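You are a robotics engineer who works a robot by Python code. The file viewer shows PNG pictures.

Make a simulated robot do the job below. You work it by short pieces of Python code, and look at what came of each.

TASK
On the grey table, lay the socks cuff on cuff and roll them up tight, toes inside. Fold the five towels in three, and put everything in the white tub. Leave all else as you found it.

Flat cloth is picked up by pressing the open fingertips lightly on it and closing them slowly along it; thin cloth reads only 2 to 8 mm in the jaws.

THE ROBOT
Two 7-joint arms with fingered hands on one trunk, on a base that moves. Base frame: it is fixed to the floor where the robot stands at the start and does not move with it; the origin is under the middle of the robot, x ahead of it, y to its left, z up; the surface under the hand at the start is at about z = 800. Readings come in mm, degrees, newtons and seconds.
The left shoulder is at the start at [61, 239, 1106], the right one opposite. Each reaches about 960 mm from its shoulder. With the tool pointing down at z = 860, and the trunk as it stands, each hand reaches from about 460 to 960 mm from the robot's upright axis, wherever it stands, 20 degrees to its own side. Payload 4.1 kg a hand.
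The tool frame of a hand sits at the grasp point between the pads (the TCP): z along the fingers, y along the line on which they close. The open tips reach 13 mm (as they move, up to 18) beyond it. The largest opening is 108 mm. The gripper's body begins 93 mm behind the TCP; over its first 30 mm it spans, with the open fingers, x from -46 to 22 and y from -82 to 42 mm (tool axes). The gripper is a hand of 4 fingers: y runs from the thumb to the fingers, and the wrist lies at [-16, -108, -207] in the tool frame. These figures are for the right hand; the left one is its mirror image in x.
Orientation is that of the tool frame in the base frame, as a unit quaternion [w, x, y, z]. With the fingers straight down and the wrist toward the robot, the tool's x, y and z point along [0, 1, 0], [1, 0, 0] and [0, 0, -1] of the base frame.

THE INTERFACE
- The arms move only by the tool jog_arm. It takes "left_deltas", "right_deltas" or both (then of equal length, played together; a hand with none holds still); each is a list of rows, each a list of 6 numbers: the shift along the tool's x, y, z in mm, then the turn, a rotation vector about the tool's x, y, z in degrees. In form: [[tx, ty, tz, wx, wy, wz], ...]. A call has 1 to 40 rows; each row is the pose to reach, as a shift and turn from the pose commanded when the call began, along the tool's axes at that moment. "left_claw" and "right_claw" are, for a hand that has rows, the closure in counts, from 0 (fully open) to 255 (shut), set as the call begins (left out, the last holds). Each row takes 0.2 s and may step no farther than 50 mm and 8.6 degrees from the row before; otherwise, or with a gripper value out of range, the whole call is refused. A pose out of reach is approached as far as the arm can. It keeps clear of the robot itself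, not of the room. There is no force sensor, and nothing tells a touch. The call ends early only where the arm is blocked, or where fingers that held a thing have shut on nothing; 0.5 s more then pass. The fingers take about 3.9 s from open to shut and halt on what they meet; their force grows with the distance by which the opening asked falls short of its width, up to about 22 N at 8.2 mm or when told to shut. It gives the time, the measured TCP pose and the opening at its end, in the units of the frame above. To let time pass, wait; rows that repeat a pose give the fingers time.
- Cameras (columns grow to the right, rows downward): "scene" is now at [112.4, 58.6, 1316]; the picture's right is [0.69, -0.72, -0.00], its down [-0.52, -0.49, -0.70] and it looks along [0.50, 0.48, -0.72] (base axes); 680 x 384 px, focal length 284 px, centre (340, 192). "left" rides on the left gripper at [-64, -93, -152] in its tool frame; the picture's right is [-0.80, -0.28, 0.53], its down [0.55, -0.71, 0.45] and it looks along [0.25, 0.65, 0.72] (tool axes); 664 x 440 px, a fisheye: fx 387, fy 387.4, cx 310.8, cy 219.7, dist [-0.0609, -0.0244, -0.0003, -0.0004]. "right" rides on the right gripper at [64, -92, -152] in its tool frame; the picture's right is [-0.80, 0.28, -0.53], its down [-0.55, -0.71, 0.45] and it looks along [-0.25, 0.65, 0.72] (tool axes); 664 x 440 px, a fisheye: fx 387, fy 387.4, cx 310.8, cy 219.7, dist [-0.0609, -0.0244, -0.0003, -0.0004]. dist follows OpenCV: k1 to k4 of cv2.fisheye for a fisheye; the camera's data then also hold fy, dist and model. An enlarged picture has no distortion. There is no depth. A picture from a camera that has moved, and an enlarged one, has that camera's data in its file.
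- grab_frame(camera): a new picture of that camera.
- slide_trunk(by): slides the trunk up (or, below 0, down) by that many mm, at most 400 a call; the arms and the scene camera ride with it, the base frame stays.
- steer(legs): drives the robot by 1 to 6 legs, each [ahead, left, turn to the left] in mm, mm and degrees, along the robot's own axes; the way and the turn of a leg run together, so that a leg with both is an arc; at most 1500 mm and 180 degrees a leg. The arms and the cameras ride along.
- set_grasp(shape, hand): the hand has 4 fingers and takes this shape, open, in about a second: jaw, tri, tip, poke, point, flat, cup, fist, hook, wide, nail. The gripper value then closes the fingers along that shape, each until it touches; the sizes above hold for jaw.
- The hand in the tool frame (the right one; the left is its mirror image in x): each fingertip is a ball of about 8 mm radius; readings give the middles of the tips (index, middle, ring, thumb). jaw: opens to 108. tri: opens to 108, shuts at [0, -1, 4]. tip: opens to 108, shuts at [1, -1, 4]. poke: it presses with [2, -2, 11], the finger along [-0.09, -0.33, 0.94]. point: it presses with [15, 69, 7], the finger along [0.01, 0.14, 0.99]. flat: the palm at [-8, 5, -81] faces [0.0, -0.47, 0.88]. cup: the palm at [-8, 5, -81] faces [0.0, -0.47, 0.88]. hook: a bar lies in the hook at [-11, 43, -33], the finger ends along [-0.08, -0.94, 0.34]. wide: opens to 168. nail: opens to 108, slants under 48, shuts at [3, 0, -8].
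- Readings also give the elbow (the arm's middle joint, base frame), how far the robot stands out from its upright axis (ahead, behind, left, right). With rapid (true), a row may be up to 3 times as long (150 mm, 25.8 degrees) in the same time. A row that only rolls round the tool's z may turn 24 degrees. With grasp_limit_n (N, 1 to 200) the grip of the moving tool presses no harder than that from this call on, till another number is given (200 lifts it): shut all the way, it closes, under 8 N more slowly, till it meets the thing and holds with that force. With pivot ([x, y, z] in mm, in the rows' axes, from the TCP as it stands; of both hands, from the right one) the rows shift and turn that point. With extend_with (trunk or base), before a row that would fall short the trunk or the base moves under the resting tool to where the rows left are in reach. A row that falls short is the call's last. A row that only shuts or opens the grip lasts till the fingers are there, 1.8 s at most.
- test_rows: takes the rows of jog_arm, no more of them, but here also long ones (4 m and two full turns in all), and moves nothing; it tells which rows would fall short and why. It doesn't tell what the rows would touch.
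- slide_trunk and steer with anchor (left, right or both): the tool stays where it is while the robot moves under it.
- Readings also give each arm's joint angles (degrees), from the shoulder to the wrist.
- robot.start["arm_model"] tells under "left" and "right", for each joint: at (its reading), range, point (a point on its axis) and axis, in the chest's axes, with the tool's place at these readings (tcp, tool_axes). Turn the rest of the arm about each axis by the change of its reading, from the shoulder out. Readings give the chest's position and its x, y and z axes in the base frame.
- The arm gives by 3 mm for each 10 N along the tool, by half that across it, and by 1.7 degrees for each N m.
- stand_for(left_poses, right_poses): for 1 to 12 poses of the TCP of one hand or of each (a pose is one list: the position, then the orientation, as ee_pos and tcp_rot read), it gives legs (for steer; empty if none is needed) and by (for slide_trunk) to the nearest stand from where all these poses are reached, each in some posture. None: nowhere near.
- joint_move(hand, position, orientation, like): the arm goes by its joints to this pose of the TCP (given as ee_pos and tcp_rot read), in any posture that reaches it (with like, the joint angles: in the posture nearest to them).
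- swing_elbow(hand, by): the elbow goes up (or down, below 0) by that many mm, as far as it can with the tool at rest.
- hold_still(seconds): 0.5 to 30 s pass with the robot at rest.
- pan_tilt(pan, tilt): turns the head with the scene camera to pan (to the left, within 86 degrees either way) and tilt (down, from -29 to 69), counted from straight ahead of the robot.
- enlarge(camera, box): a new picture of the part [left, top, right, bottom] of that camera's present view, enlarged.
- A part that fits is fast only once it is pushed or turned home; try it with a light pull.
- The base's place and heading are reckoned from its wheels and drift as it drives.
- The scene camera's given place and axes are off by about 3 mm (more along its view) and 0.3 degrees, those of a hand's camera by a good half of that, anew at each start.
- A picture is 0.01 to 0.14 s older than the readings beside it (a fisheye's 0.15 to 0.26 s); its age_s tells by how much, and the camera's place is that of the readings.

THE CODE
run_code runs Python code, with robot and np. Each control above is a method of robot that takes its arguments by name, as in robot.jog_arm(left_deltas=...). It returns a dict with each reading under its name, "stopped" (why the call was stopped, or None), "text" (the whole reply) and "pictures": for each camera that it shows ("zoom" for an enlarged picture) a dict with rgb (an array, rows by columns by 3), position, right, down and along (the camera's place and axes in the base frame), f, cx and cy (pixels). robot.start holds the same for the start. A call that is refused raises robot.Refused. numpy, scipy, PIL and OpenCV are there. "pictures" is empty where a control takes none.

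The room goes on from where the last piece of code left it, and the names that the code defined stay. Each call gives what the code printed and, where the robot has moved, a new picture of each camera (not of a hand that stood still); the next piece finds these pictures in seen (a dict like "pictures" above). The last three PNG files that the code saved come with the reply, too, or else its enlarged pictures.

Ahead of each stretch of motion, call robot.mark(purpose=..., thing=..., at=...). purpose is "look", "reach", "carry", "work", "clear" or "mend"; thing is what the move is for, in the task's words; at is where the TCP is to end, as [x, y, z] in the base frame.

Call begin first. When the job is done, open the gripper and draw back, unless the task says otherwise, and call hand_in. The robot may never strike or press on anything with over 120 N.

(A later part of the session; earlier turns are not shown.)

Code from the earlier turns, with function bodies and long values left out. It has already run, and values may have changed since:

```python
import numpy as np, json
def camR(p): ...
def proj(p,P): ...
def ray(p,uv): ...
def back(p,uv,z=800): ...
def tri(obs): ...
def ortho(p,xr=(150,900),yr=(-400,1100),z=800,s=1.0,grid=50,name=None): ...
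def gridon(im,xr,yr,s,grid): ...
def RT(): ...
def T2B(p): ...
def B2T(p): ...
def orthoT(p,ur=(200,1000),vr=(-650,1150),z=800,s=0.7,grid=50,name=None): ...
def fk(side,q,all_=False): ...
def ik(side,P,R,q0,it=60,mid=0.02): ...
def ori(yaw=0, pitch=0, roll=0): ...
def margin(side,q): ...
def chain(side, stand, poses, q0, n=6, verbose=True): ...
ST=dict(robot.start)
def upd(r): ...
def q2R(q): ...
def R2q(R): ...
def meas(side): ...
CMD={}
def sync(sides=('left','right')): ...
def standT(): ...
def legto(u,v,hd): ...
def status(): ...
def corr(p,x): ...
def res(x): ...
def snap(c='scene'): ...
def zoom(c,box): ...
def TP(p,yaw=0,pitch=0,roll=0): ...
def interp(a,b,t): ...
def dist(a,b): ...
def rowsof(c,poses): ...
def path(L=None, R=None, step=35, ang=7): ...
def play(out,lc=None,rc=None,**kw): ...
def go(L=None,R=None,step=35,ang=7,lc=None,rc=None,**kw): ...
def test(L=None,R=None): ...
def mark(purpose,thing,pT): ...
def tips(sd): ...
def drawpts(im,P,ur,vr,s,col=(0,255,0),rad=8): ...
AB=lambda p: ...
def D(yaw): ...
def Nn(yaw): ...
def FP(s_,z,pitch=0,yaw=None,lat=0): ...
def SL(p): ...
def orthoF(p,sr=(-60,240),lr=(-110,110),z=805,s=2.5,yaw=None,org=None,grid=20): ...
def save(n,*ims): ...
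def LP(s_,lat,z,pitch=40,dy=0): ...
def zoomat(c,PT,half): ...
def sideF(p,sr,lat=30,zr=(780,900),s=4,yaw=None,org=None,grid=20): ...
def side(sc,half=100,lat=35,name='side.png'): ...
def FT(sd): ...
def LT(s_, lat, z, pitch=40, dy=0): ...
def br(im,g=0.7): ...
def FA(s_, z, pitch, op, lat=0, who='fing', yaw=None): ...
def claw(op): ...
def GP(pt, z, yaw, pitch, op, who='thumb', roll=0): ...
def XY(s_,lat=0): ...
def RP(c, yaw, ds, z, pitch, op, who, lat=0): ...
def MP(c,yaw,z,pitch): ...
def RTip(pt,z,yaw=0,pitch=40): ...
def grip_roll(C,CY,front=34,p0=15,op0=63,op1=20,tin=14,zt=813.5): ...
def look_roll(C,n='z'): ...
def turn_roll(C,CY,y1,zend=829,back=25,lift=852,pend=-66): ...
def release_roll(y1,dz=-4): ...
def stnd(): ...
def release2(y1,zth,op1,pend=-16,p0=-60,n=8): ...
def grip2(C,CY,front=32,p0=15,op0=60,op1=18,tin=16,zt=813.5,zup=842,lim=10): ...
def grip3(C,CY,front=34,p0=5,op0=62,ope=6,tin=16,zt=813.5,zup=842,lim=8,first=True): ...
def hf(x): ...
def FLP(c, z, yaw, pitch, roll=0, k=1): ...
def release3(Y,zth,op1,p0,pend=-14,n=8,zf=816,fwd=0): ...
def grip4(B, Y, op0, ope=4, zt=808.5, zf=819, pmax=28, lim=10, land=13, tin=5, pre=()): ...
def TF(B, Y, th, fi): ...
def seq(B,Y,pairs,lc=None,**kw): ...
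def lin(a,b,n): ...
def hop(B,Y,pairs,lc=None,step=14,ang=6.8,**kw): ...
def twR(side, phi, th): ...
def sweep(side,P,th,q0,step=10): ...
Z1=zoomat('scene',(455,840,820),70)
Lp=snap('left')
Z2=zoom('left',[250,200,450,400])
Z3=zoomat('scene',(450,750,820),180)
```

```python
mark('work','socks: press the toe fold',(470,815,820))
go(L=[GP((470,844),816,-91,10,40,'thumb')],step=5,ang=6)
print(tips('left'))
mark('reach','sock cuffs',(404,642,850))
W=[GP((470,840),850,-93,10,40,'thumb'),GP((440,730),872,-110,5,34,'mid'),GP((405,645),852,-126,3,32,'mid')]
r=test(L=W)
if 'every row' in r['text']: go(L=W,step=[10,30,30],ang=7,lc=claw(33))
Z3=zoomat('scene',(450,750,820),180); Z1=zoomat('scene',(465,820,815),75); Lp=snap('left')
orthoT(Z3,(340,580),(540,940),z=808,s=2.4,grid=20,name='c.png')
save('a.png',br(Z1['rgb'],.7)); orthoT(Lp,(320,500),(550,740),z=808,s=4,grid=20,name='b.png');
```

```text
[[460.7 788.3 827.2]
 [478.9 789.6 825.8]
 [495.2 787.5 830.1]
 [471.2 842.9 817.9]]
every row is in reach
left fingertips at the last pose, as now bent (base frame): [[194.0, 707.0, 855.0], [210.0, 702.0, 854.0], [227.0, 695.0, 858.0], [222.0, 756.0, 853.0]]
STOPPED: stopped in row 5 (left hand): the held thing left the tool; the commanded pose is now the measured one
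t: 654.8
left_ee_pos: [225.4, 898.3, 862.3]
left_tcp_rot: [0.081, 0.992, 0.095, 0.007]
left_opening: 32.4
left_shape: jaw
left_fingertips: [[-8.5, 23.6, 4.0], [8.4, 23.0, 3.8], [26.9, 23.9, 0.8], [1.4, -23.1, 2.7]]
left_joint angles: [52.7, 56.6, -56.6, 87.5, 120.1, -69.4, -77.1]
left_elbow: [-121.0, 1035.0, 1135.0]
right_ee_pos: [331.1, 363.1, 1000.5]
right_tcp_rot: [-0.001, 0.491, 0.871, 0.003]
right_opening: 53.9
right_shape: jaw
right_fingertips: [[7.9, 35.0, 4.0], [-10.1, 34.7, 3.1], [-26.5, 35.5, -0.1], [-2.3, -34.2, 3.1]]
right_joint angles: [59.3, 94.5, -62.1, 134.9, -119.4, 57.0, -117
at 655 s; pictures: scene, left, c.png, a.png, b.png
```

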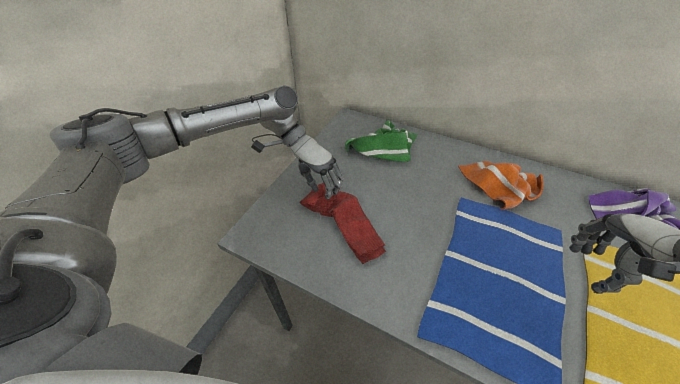

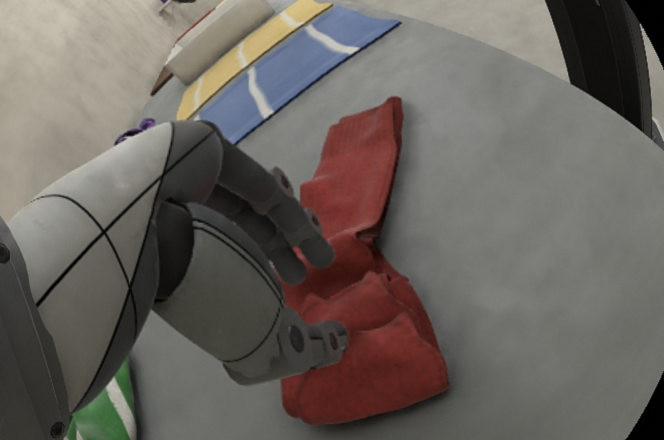

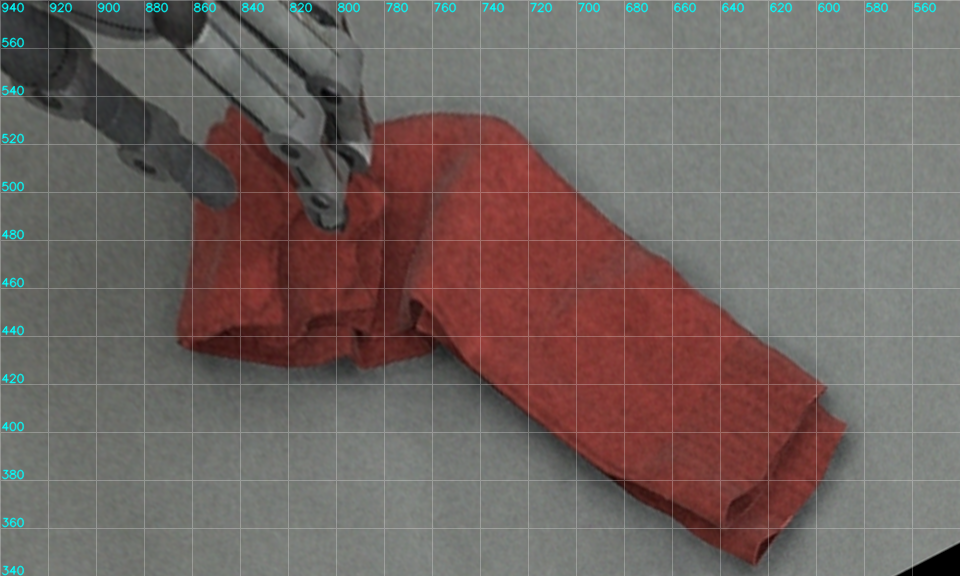

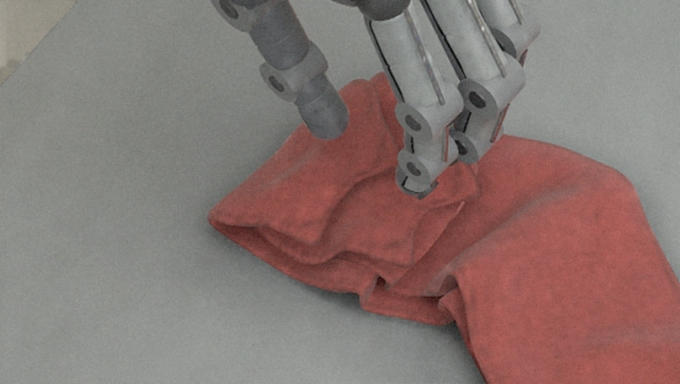

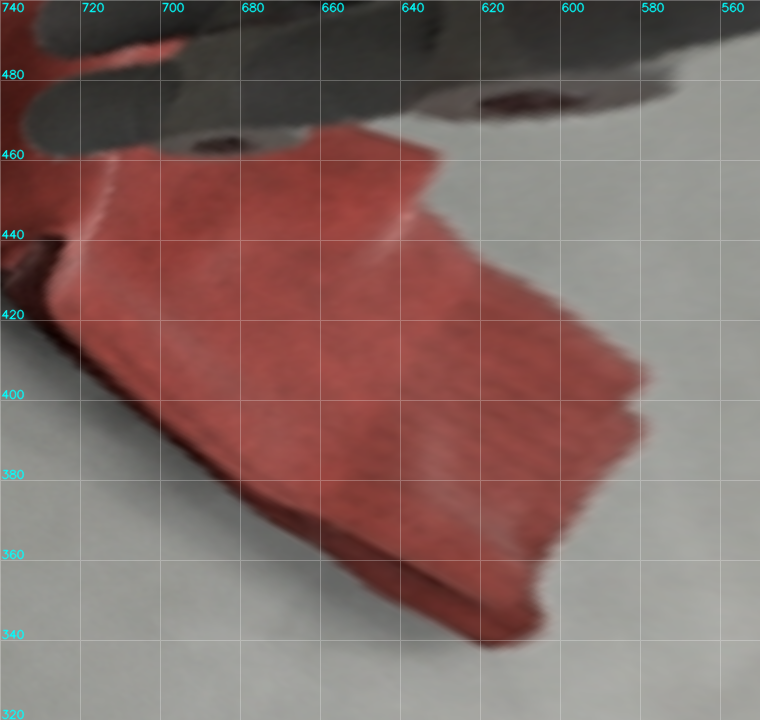

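```python
Cc=np.array([402,638.])
W=[GP((440,730),872,-110,5,34,'mid'),GP((404,641),846,-125,3,32,'mid'),GP(Cc,822,-125,3,0,'mid'),GP(Cc,811,-125,3,0,'mid')]
r=test(L=W)
if 'every row' in r['text']:
    ok=go(L=W,step=[30,30,14,6],ang=7)
    if ok:
        play({'left':[CMD['left']]*8},lc=255,grasp_limit_n=12)
        print(ST['left_opening'],tips('left'))
        mark('work','socks: wrap the legs round the toe fold',(455,790,1000))
        go(L=[GP(Cc+np.array([4,8]),845,-124,4,0,'mid'),GP((420,672),900,-120,6,0,'mid'),GP((440,720),955,-113,8,0,'mid'),GP((452,765),985,-105,10,0,'mid')],step=16)
Z3=zoomat('scene',(455,790,870),125); Lp=snap('left'); save('a.png',br(Z3['rgb'],.7),br(Lp['rgb']))
orthoT(Z3,(380,580),(700,920),z=808,s=2.6,grid=20,name='c.png');
```

```text
every row is in reach
left fingertips at the last pose, as now bent (base frame): [[194.0, 704.0, 812.0], [211.0, 698.0, 812.0], [228.0, 692.0, 815.0], [219.0, 746.0, 811.0]]
0.0 [[392.6 639.6 812.1]
 [407.  627.7 812.1]
 [424.4 623.2 817.4]
 [410.  648.5 812.5]]
at 666 s; pictures: scene, left, a.png, c.png
```

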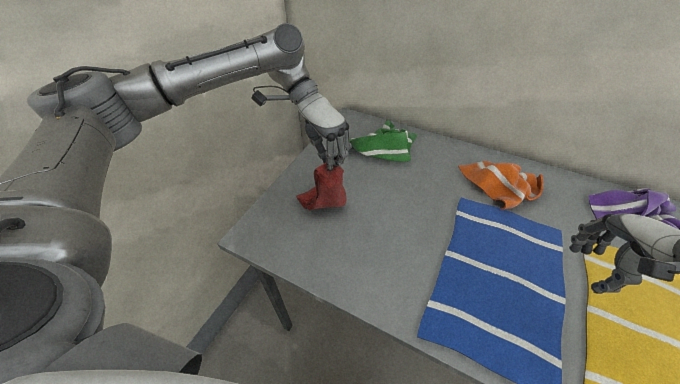

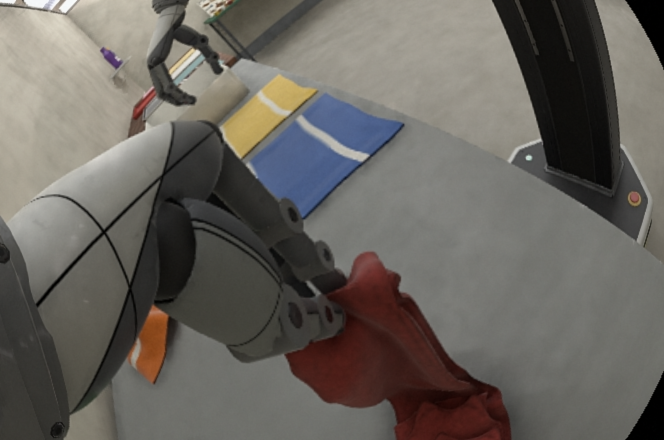

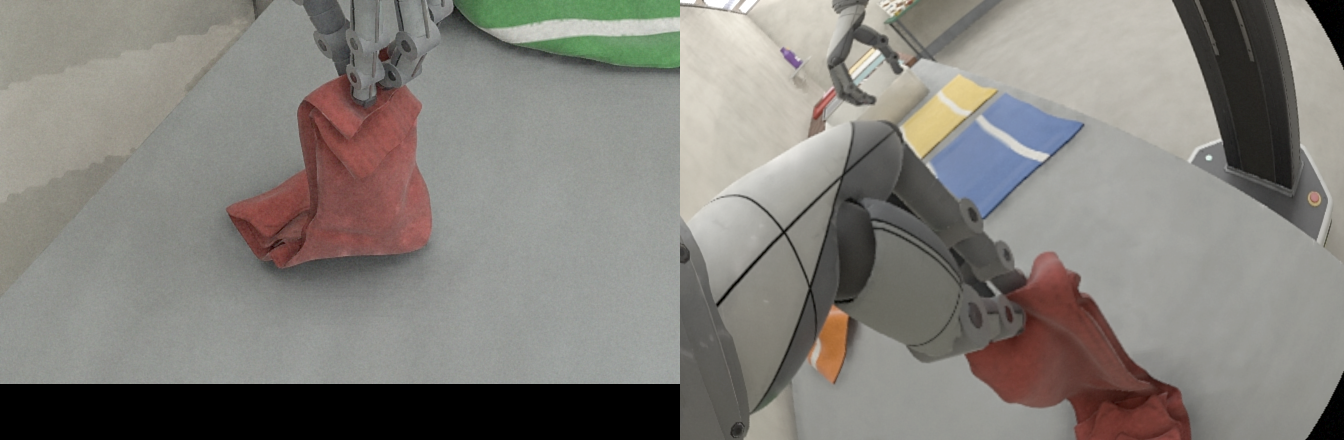

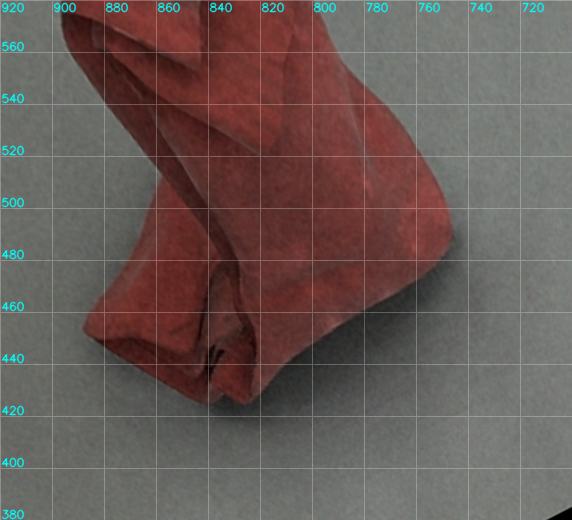

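```python
W=[GP((452,800),997,-98,12,0,'mid'),GP((452,862),980,-92,15,0,'mid'),GP((455,905),945,-88,18,0,'mid')]
r=test(L=W+[GP((462,945),830,-85,18,0,'mid')])
if 'every row' in r['text']: go(L=W,step=12)
status()
Z3=zoomat('scene',(455,840,860),110); Lp=snap('left'); save('a.png',br(Z3['rgb'],.7),br(Lp['rgb']))
orthoT(Z3,(380,580),(740,960),z=808,s=2.6,grid=20,name='c.png');orthoT(Lp,(380,580),(740,960),z=808,s=2.6,grid=20,name='b.png');
```

```text
every row is in reach
left fingertips at the last pose, as now bent (base frame): [[177.0, 1028.0, 831.0], [195.0, 1034.0, 831.0], [209.0, 1046.0, 834.0], [180.0, 1046.0, 827.0]]
t 669.6 stand [-92.8 476.1   9.4] chest z 1229.1 out [690.0, 290.0, 620.0, 680.0]
left [454.2 906.5 949.1] yaw -88 pitch 18 open 0.0 cmd-err [-0.8  0.3  0.3] q [ 51.  67. -48.  79. 135. -80. -83.] elb [ 124. 1065. 1176.]
right [ 418.3  258.5 1000.7] yaw 15 pitch 0 open 53.9 cmd-err [-1.7 -1.5  0.7] q [  59.   94.  -62.  135. -120.   57. -118.] elb [ 199.  -84. 1306.]
at 670 s; pictures: scene, left, a.png, c.png, b.png
```

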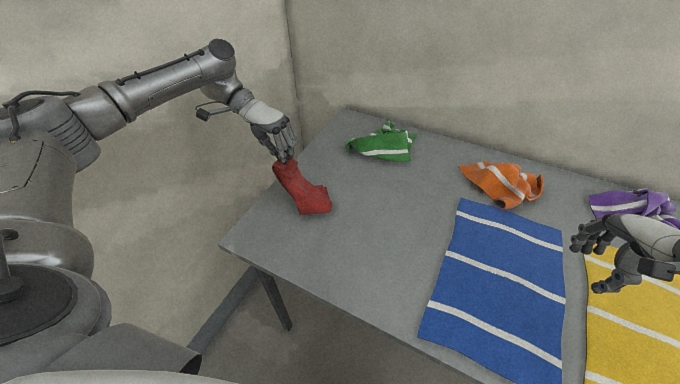

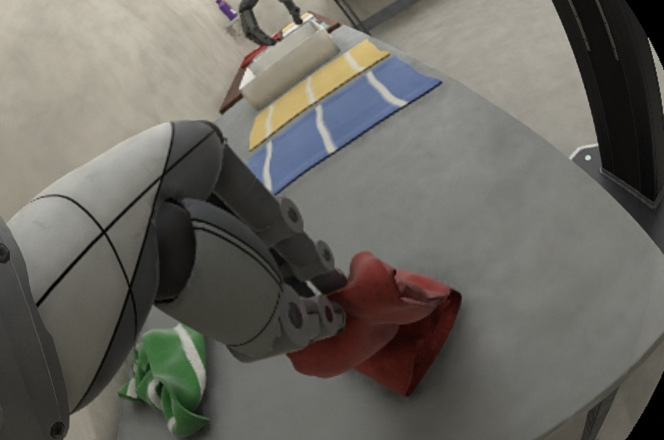

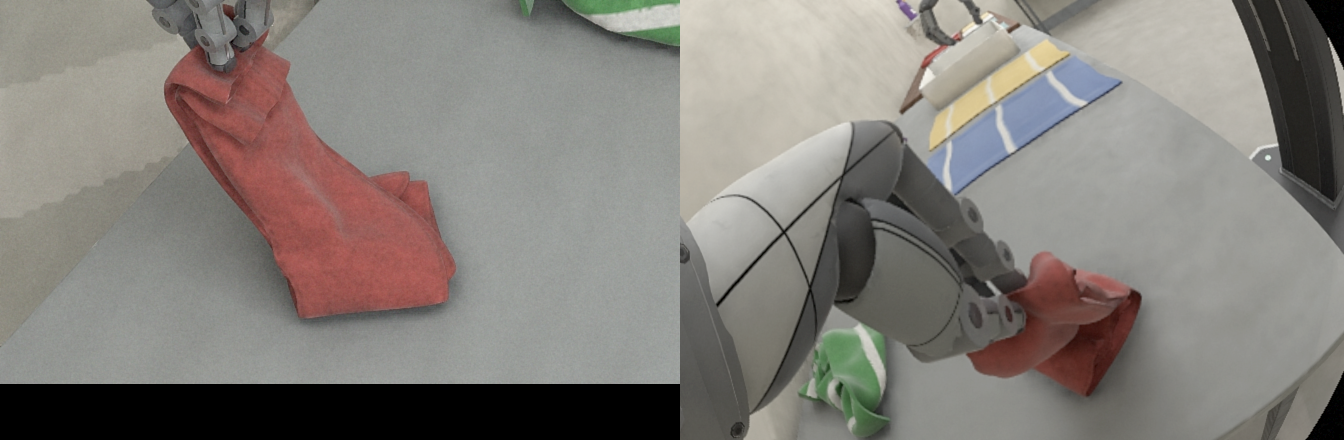

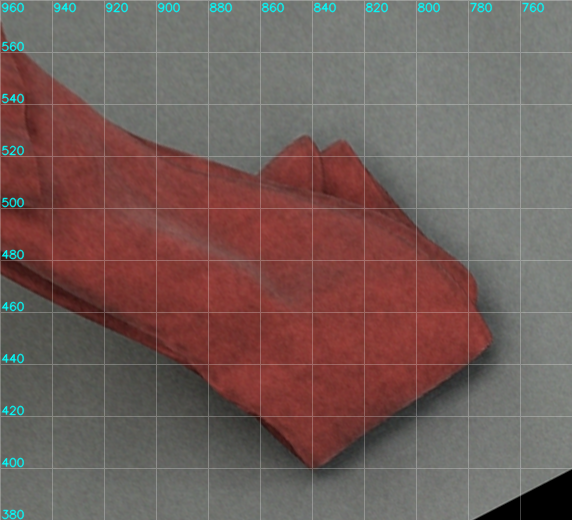

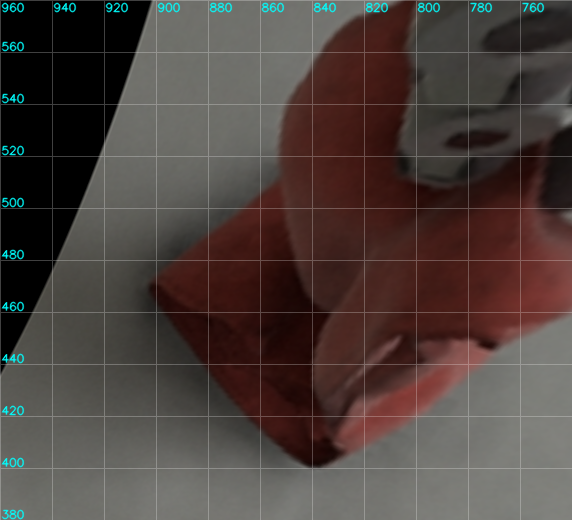

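```python
mark('mend','socks: take up the slack in the wrap',(450,830,1030))
W=[GP((452,870),985,-84,14,0,'mid'),GP((450,835),1012,-78,10,0,'mid'),GP((452,832),1028,-75,10,0,'mid')]
r=test(L=W)
if 'every row' in r['text']: go(L=W,step=10)
Z3=zoomat('scene',(450,840,860),110); Lp=snap('left'); save('a.png',br(Z3['rgb'],.7),br(Lp['rgb']))
orthoT(Z3,(380,580),(740,960),z=808,s=2.6,grid=20,name='c.png');orthoT(Lp,(380,580),(740,960),z=808,s=2.6,grid=20,name='b.png');
```

```text
every row is in reach
left fingertips at the last pose, as now bent (base frame): [[200.0, 915.0, 1028.0], [216.0, 924.0, 1028.0], [228.0, 938.0, 1032.0], [199.0, 934.0, 1027.0]]
at 673 s; pictures: scene, left, a.png, c.png, b.png
```

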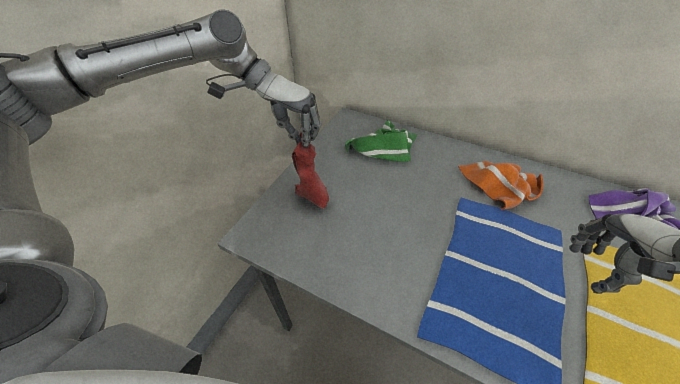

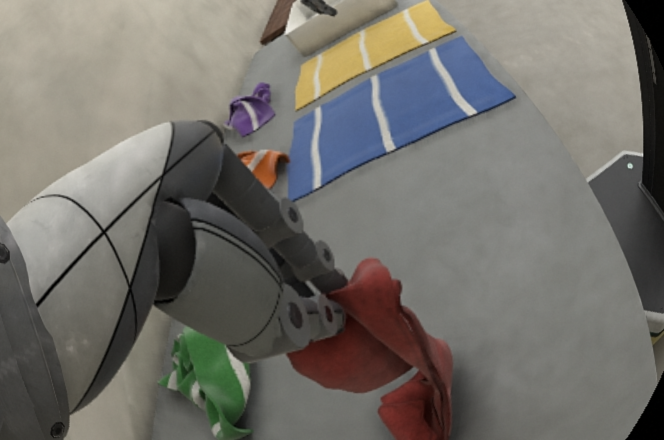

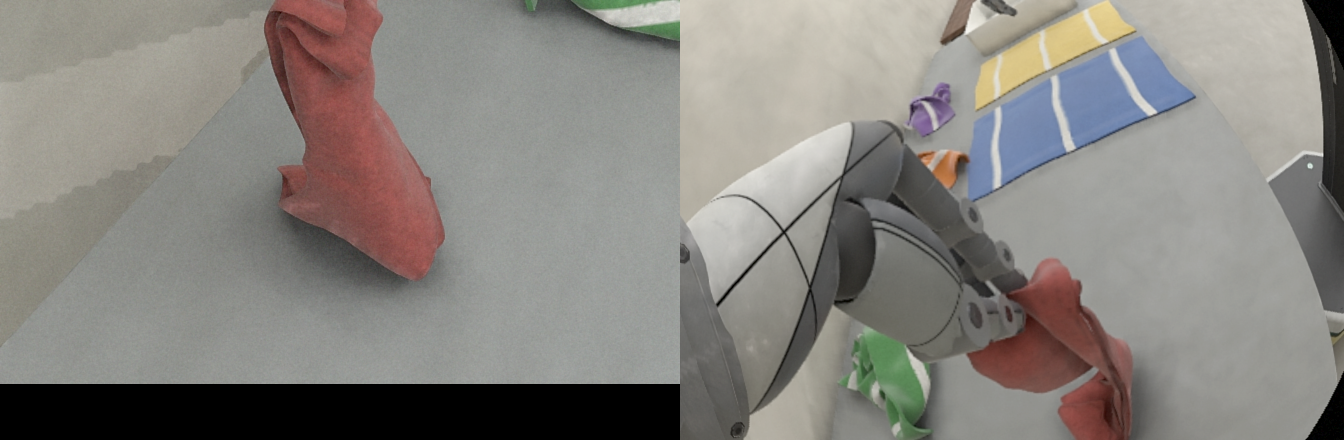

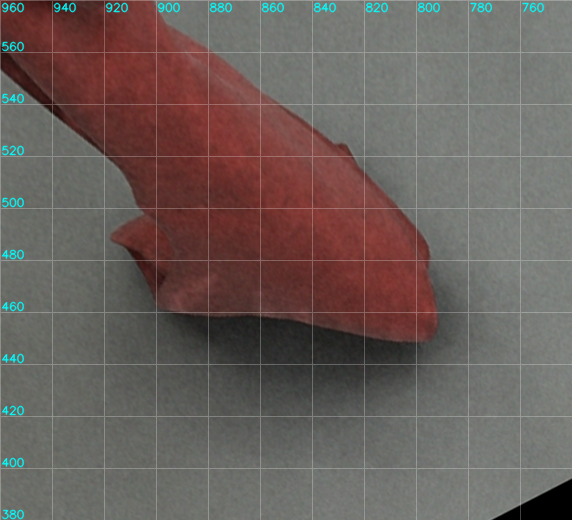

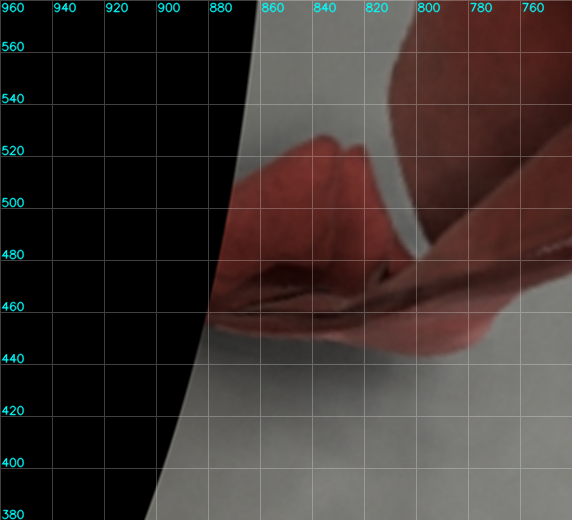

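```python
W=[GP((450,790),1020,-66,8,0,'mid'),GP((446,700),1008,-55,6,0,'mid')]
r=test(L=W)
if 'every row' in r['text']: go(L=W,step=10,ang=3)
Z3=zoomat('scene',(450,750,860),110); Lp=snap('left'); save('a.png',br(Z3['rgb'],.7),br(Lp['rgb']))
orthoT(Z3,(380,580),(660,880),z=808,s=2.6,grid=20,name='c.png');orthoT(Lp,(380,580),(660,880),z=808,s=2.6,grid=20,name='b.png');
```

```text
every row is in reach
left fingertips at the last pose, as now bent (base frame): [[233.0, 786.0, 1008.0], [245.0, 800.0, 1008.0], [252.0, 816.0, 1012.0], [226.0, 803.0, 1008.0]]
at 677 s; pictures: scene, left, a.png, c.png, b.png
```

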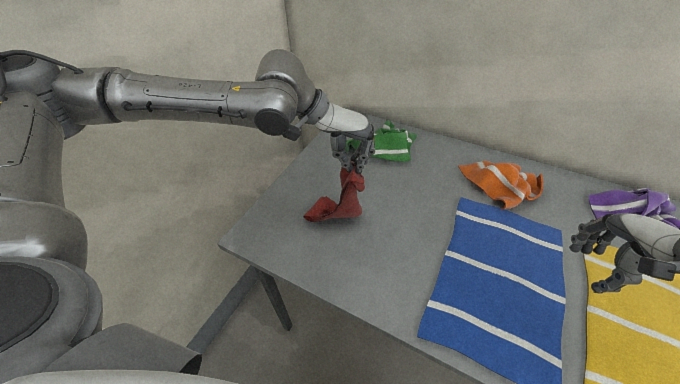

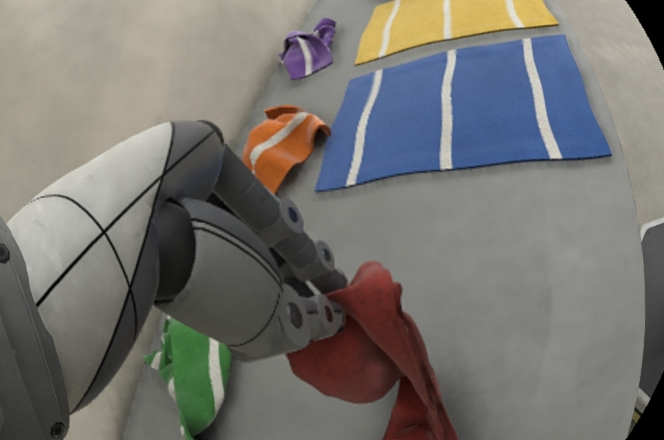

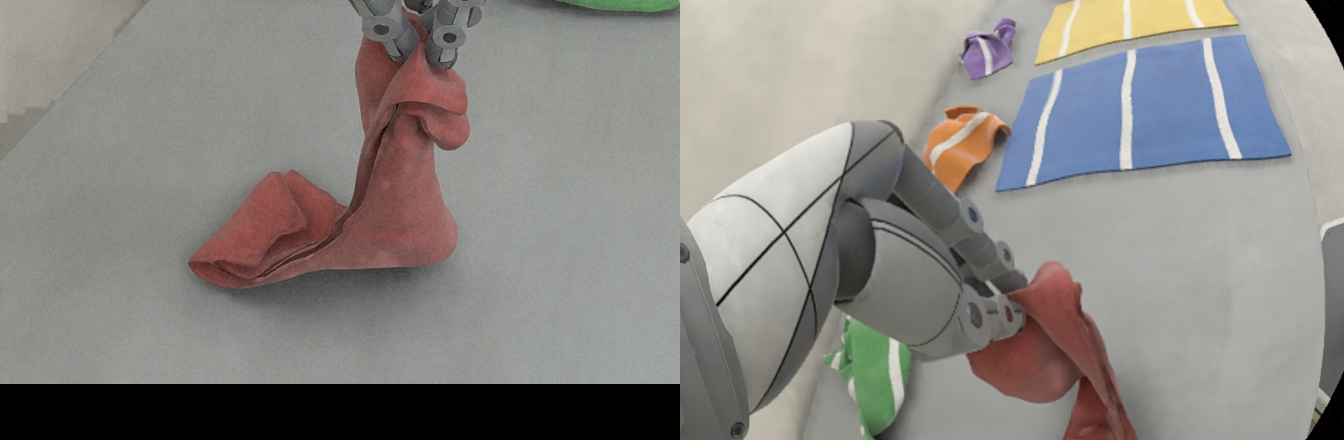

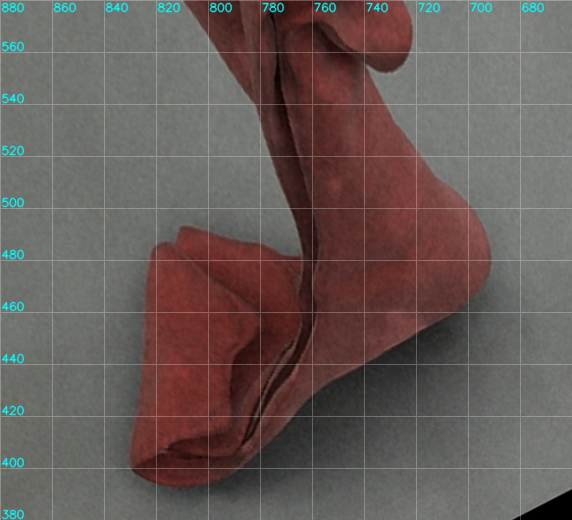

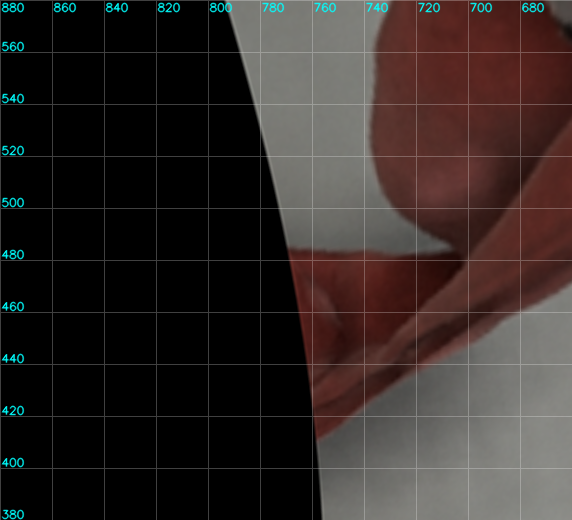

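```python
mark('reach','socks: heel',(470,690,900))
WL=[GP((500,732),996,-66,12,0,'mid'),GP((556,765),962,-78,18,0,'mid')]
WR=[GP((425,400),980,22,2,0,'mid'),GP((425,560),930,28,3,0,'mid')]
r=test(L=WL,R=WR)
if 'every row' in r['text']: go(L=WL,R=WR,step=24,ang=3,rc=claw(46))
status()
Z3=zoomat('scene',(470,750,850),110); Lp=snap('left'); Rp=snap('right'); save('a.png',br(Z3['rgb'],.7),br(Rp['rgb']))
orthoT(Z3,(380,580),(640,880),z=808,s=2.6,grid=20,name='c.png');orthoT(Rp,(380,580),(640,880),z=808,s=2.6,grid=20,name='b.png');
```

```text
every row is in reach
left fingertips at the last pose, as now bent (base frame): [[317.0, 880.0, 963.0], [334.0, 889.0, 964.0], [347.0, 902.0, 966.0], [318.0, 897.0, 960.0]]
right fingertips at the last pose, as now bent (base frame): [[272.0, 684.0, 934.0], [284.0, 671.0, 934.0], [296.0, 659.0, 938.0], [229.0, 627.0, 931.0]]
t 681.3 stand [-92.9 476.1   9.4] chest z 1229.0 out [740.0, 290.0, 560.0, 460.0]
left [555.5 765.8 965.7] yaw -78 pitch 18 open 0.0 cmd-err [-0.3 -0.5 -0.1] q [ 60.  54. -52.  83. 124. -62. -62.] elb [ 201. 1012. 1164.]
right [423.1 559.  935.9] yaw 28 pitch 3 open 46.6 cmd-err [-1.7 -0.9  1.9] q [  69.   41.  -68.  120. -140.   81. -106.] elb [ 401.  162. 1164.]
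at 681 s; pictures: scene, right, left, a.png, c.png, b.png
```

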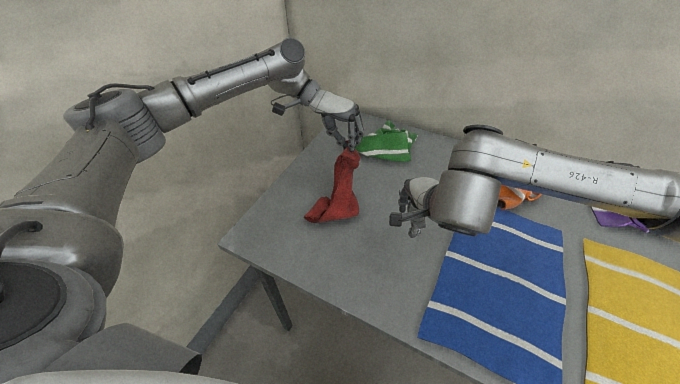

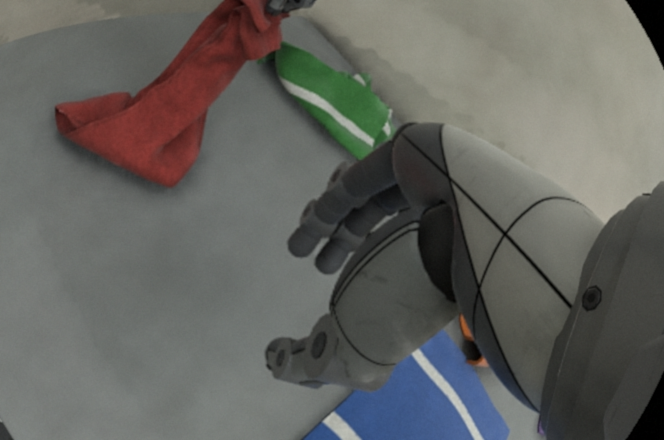

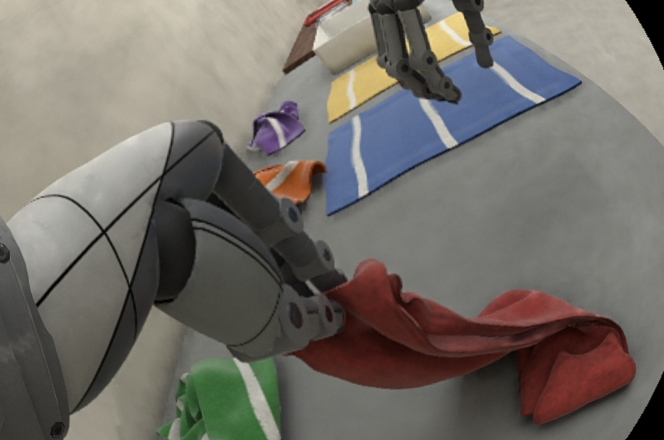

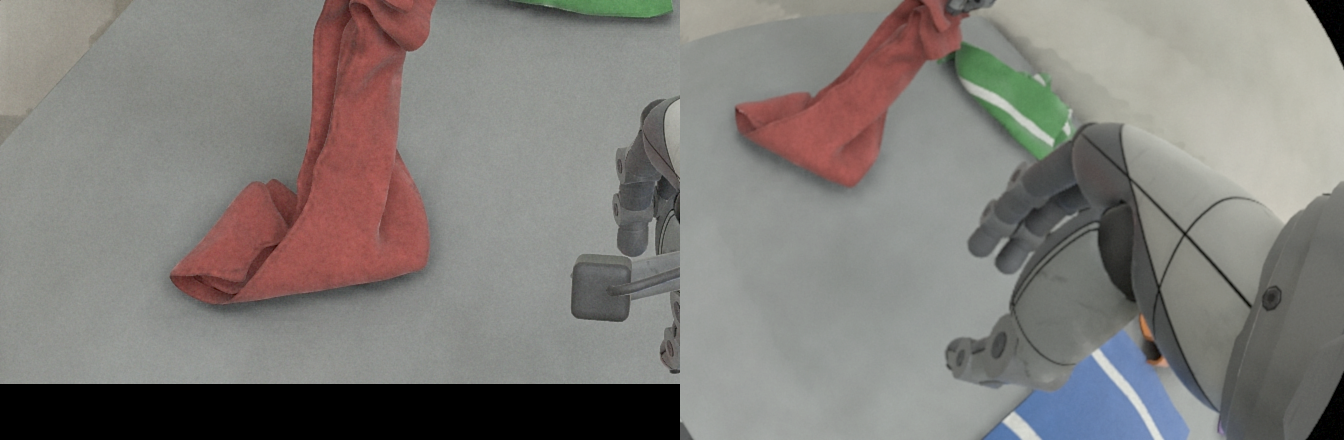

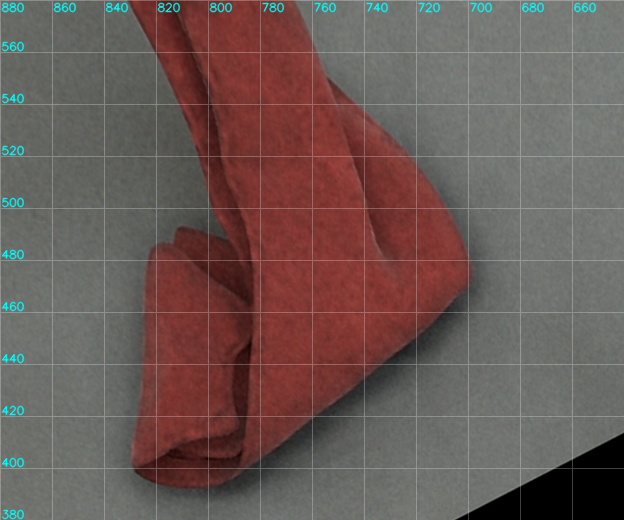

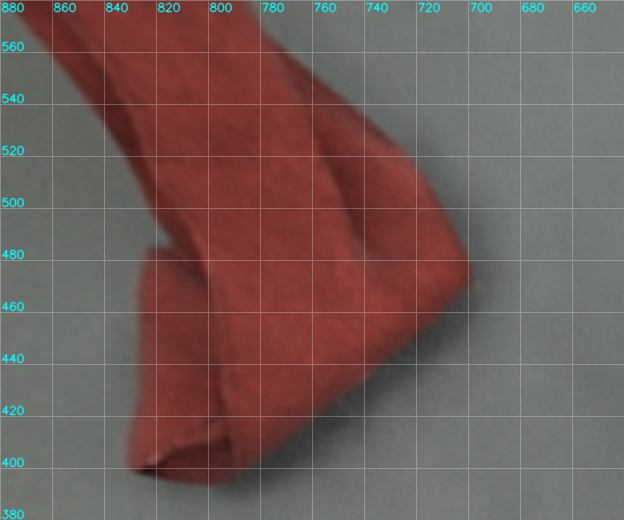

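```python
Cc=np.array([478,717.])
WR=[GP((465,680),875,28,3,0,'mid'),GP(Cc,835,28,3,0,'mid'),GP(Cc,810.5,28,3,0,'mid')]
r=test(R=WR)
if 'every row' in r['text']:
    ok=go(R=WR,step=[26,14,7])
    if ok: play({'right':[CMD['right']]*10},rc=255,grasp_limit_n=12)
status(); print(tips('right'))
Z3=zoomat('scene',(470,750,850),110); Lp=snap('left'); Rp=snap('right'); save('a.png',br(Lp['rgb'],.7),br(Rp['rgb']))
```

```text
every row is in reach
right fingertips at the last pose, as now bent (base frame): [[275.0, 847.0, 815.0], [289.0, 835.0, 815.0], [300.0, 822.0, 819.0], [239.0, 796.0, 813.0]]
t 690.5 stand [-92.9 476.1   9.4] chest z 1228.5 out [740.0, 290.0, 560.0, 320.0]
left [556.2 766.1 965.1] yaw -78 pitch 18 open 0.0 cmd-err [ 0.5 -0.1 -0.7] q [ 60.  54. -52.  82. 124. -62. -62.] elb [ 201. 1012. 1163.]
right [475.5 716.3 818. ] yaw 28 pitch 3 open 0.0 cmd-err [-2.4 -0.6  3.5] q [  67.   16.  -74.   83. -149.   68. -110.] elb [ 389.  316. 1097.]
[[474.  726.5 813.3]
 [485.  710.7 813.2]
 [487.8 693.  816.3]
 [465.7 710.8 814.1]]
at 690 s; pictures: scene, right, a.png
```

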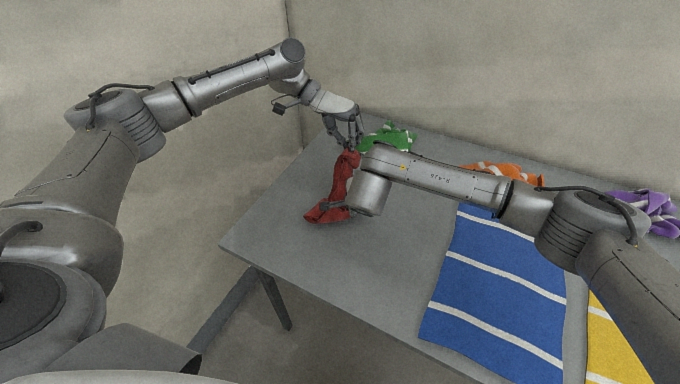

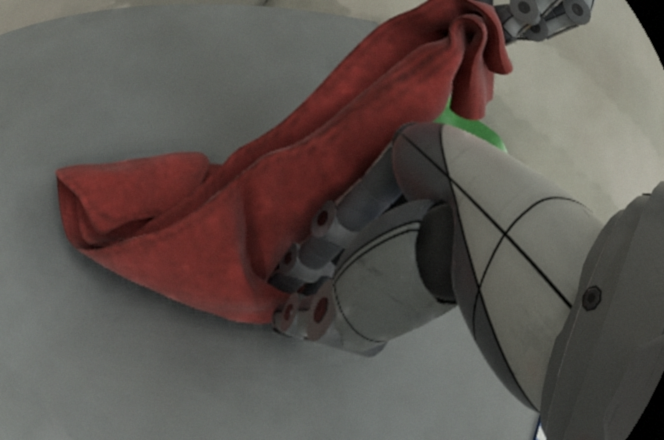

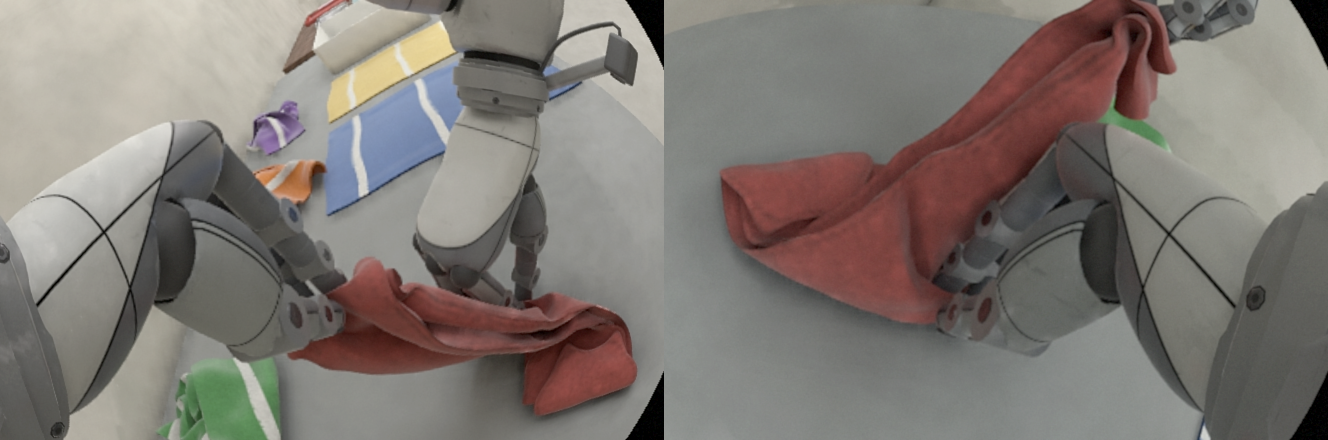

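```python
mark('work','socks: wrap heel and legs round the toe fold',(483,790,840))
WL=[GP((538,798),998,-80,18,0,'mid'),GP((482,848),1004,-82,18,0,'mid')]
WR=[GP((480,736),858,26,3,0,'mid'),GP((482,762),872,22,3,0,'mid')]
r=test(L=WL,R=WR)
if 'every row' in r['text']: go(L=WL,R=WR,step=10,ang=3)
status()
Lp=snap('left'); Rp=snap('right'); save('a.png',br(Lp['rgb'],.7),br(Rp['rgb']))
orthoT(Rp,(360,560),(700,920),z=808,s=2.6,grid=20,name='b.png');orthoT(Lp,(360,560),(700,920),z=808,s=2.6,grid=20,name='c.png');
```

```text
every row is in reach
left fingertips at the last pose, as now bent (base frame): [[223.0, 939.0, 1005.0], [240.0, 948.0, 1005.0], [254.0, 959.0, 1008.0], [224.0, 957.0, 1002.0]]
right fingertips at the last pose, as now bent (base frame): [[247.0, 874.0, 875.0], [260.0, 860.0, 875.0], [267.0, 843.0, 878.0], [241.0, 857.0, 875.0]]
t 694.5 stand [-92.9 476.1   9.4] chest z 1230.1 out [700.0, 290.0, 620.0, 310.0]
left [ 482.   848.6 1007.8] yaw -82 pitch 18 open 0.0 cmd-err [ 0.2 -0.6 -0. ] q [ 56.  67. -47.  89. 132. -70. -68.] elb [ 132. 1064. 1197.]
right [478.9 761.5 879.1] yaw 22 pitch 3 open 0.0 cmd-err [-3.  -0.4  3.1] q [  76.   10.  -73.   78. -144.   74. -106.] elb [ 392.  369. 1142.]
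at 695 s; pictures: scene, right, left, a.png, b.png, c.png
```

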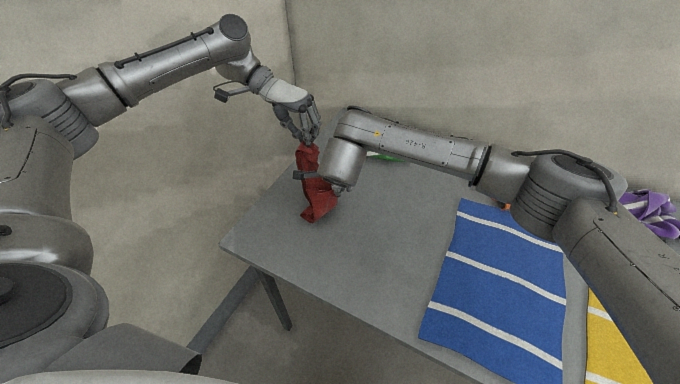

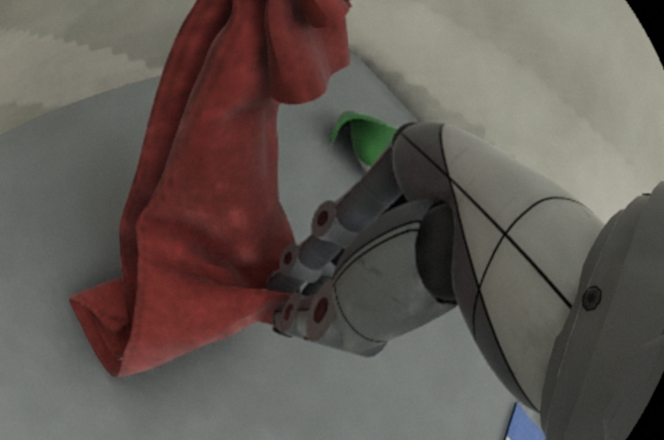

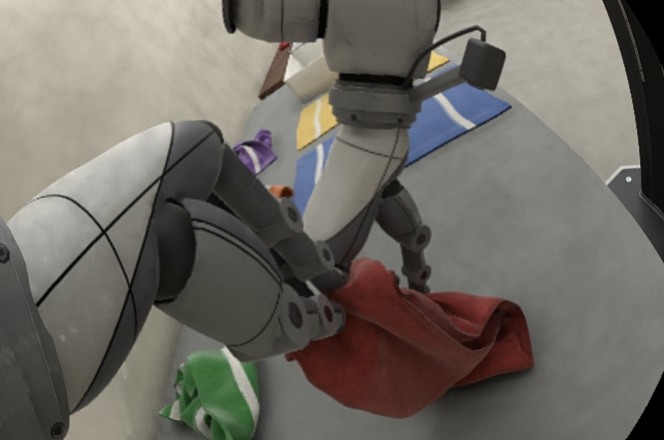

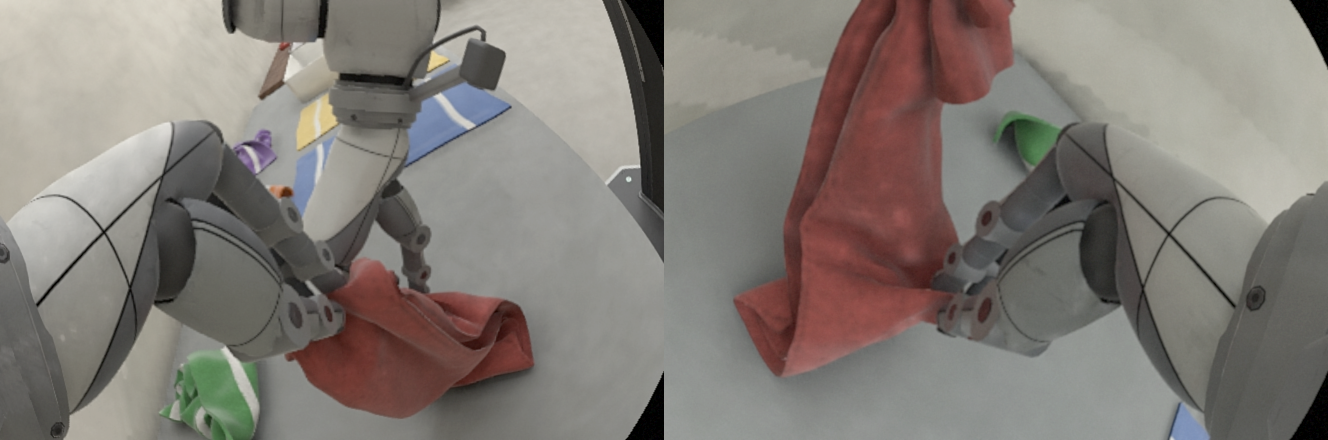

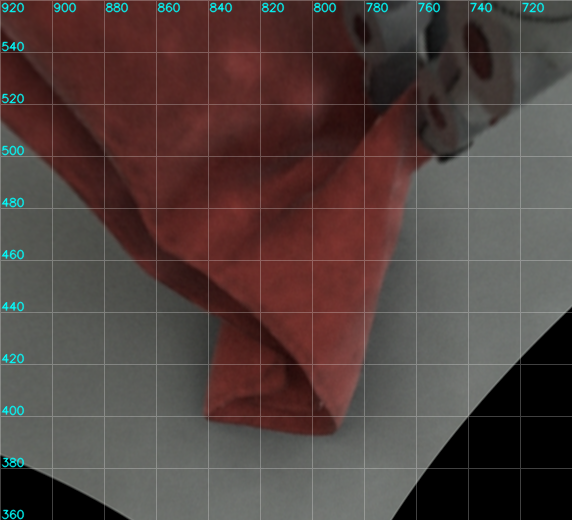

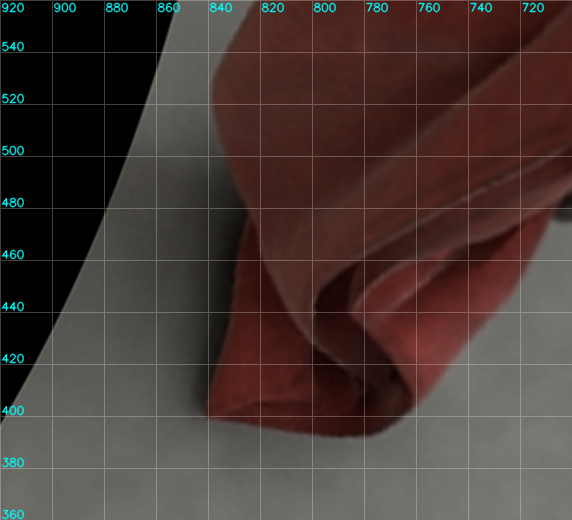

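```python
WL=[GP((455,915),957,-85,18,0,'mid'),GP((444,957),880,-87,16,0,'mid'),GP((443,965),835,-88,14,0,'mid')]
WR=[GP((480,790),864,18,3,0,'mid'),GP((478,803),850,15,3,0,'mid'),GP((478,806),842,15,3,0,'mid')]
r=test(L=WL,R=WR)
if 'every row' in r['text']: go(L=WL,R=WR,step=10,ang=3)
status()
Lp=snap('left'); Rp=snap('right'); save('a.png',br(Lp['rgb'],.7),br(Rp['rgb']))
orthoT(Rp,(360,560),(740,980),z=812,s=2.6,grid=20,name='b.png'); Z1=zoomat('scene',(440,860,820),110); save('c.png',br(Z1['rgb'],.7))
```

```text
every row is in reach
left fingertips at the last pose, as now bent (base frame): [[153.0, 1042.0, 835.0], [171.0, 1049.0, 836.0], [186.0, 1059.0, 839.0], [156.0, 1059.0, 834.0]]
right fingertips at the last pose, as now bent (base frame): [[231.0, 915.0, 846.0], [243.0, 900.0, 845.0], [248.0, 882.0, 848.0], [224.0, 899.0, 845.0]]
t 699.9 stand [-92.9 476.1   9.4] chest z 1228.6 out [680.0, 290.0, 610.0, 310.0]
left [442.7 965.6 838.8] yaw -88 pitch 14 open 0.0 cmd-err [-0.3 -0.4 -0.1] q [ 46.  60. -48.  65. 128. -82. -96.] elb [ 132. 1048. 1126.]
right [475.1 805.7 849.8] yaw 15 pitch 3 open 0.0 cmd-err [-2.7 -0.3  3.8] q [  78.    0.  -76.   64. -145.   73.  -99.] elb [ 367.  431. 1140.]
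at 700 s; pictures: scene, right, left, a.png, b.png, c.png
```

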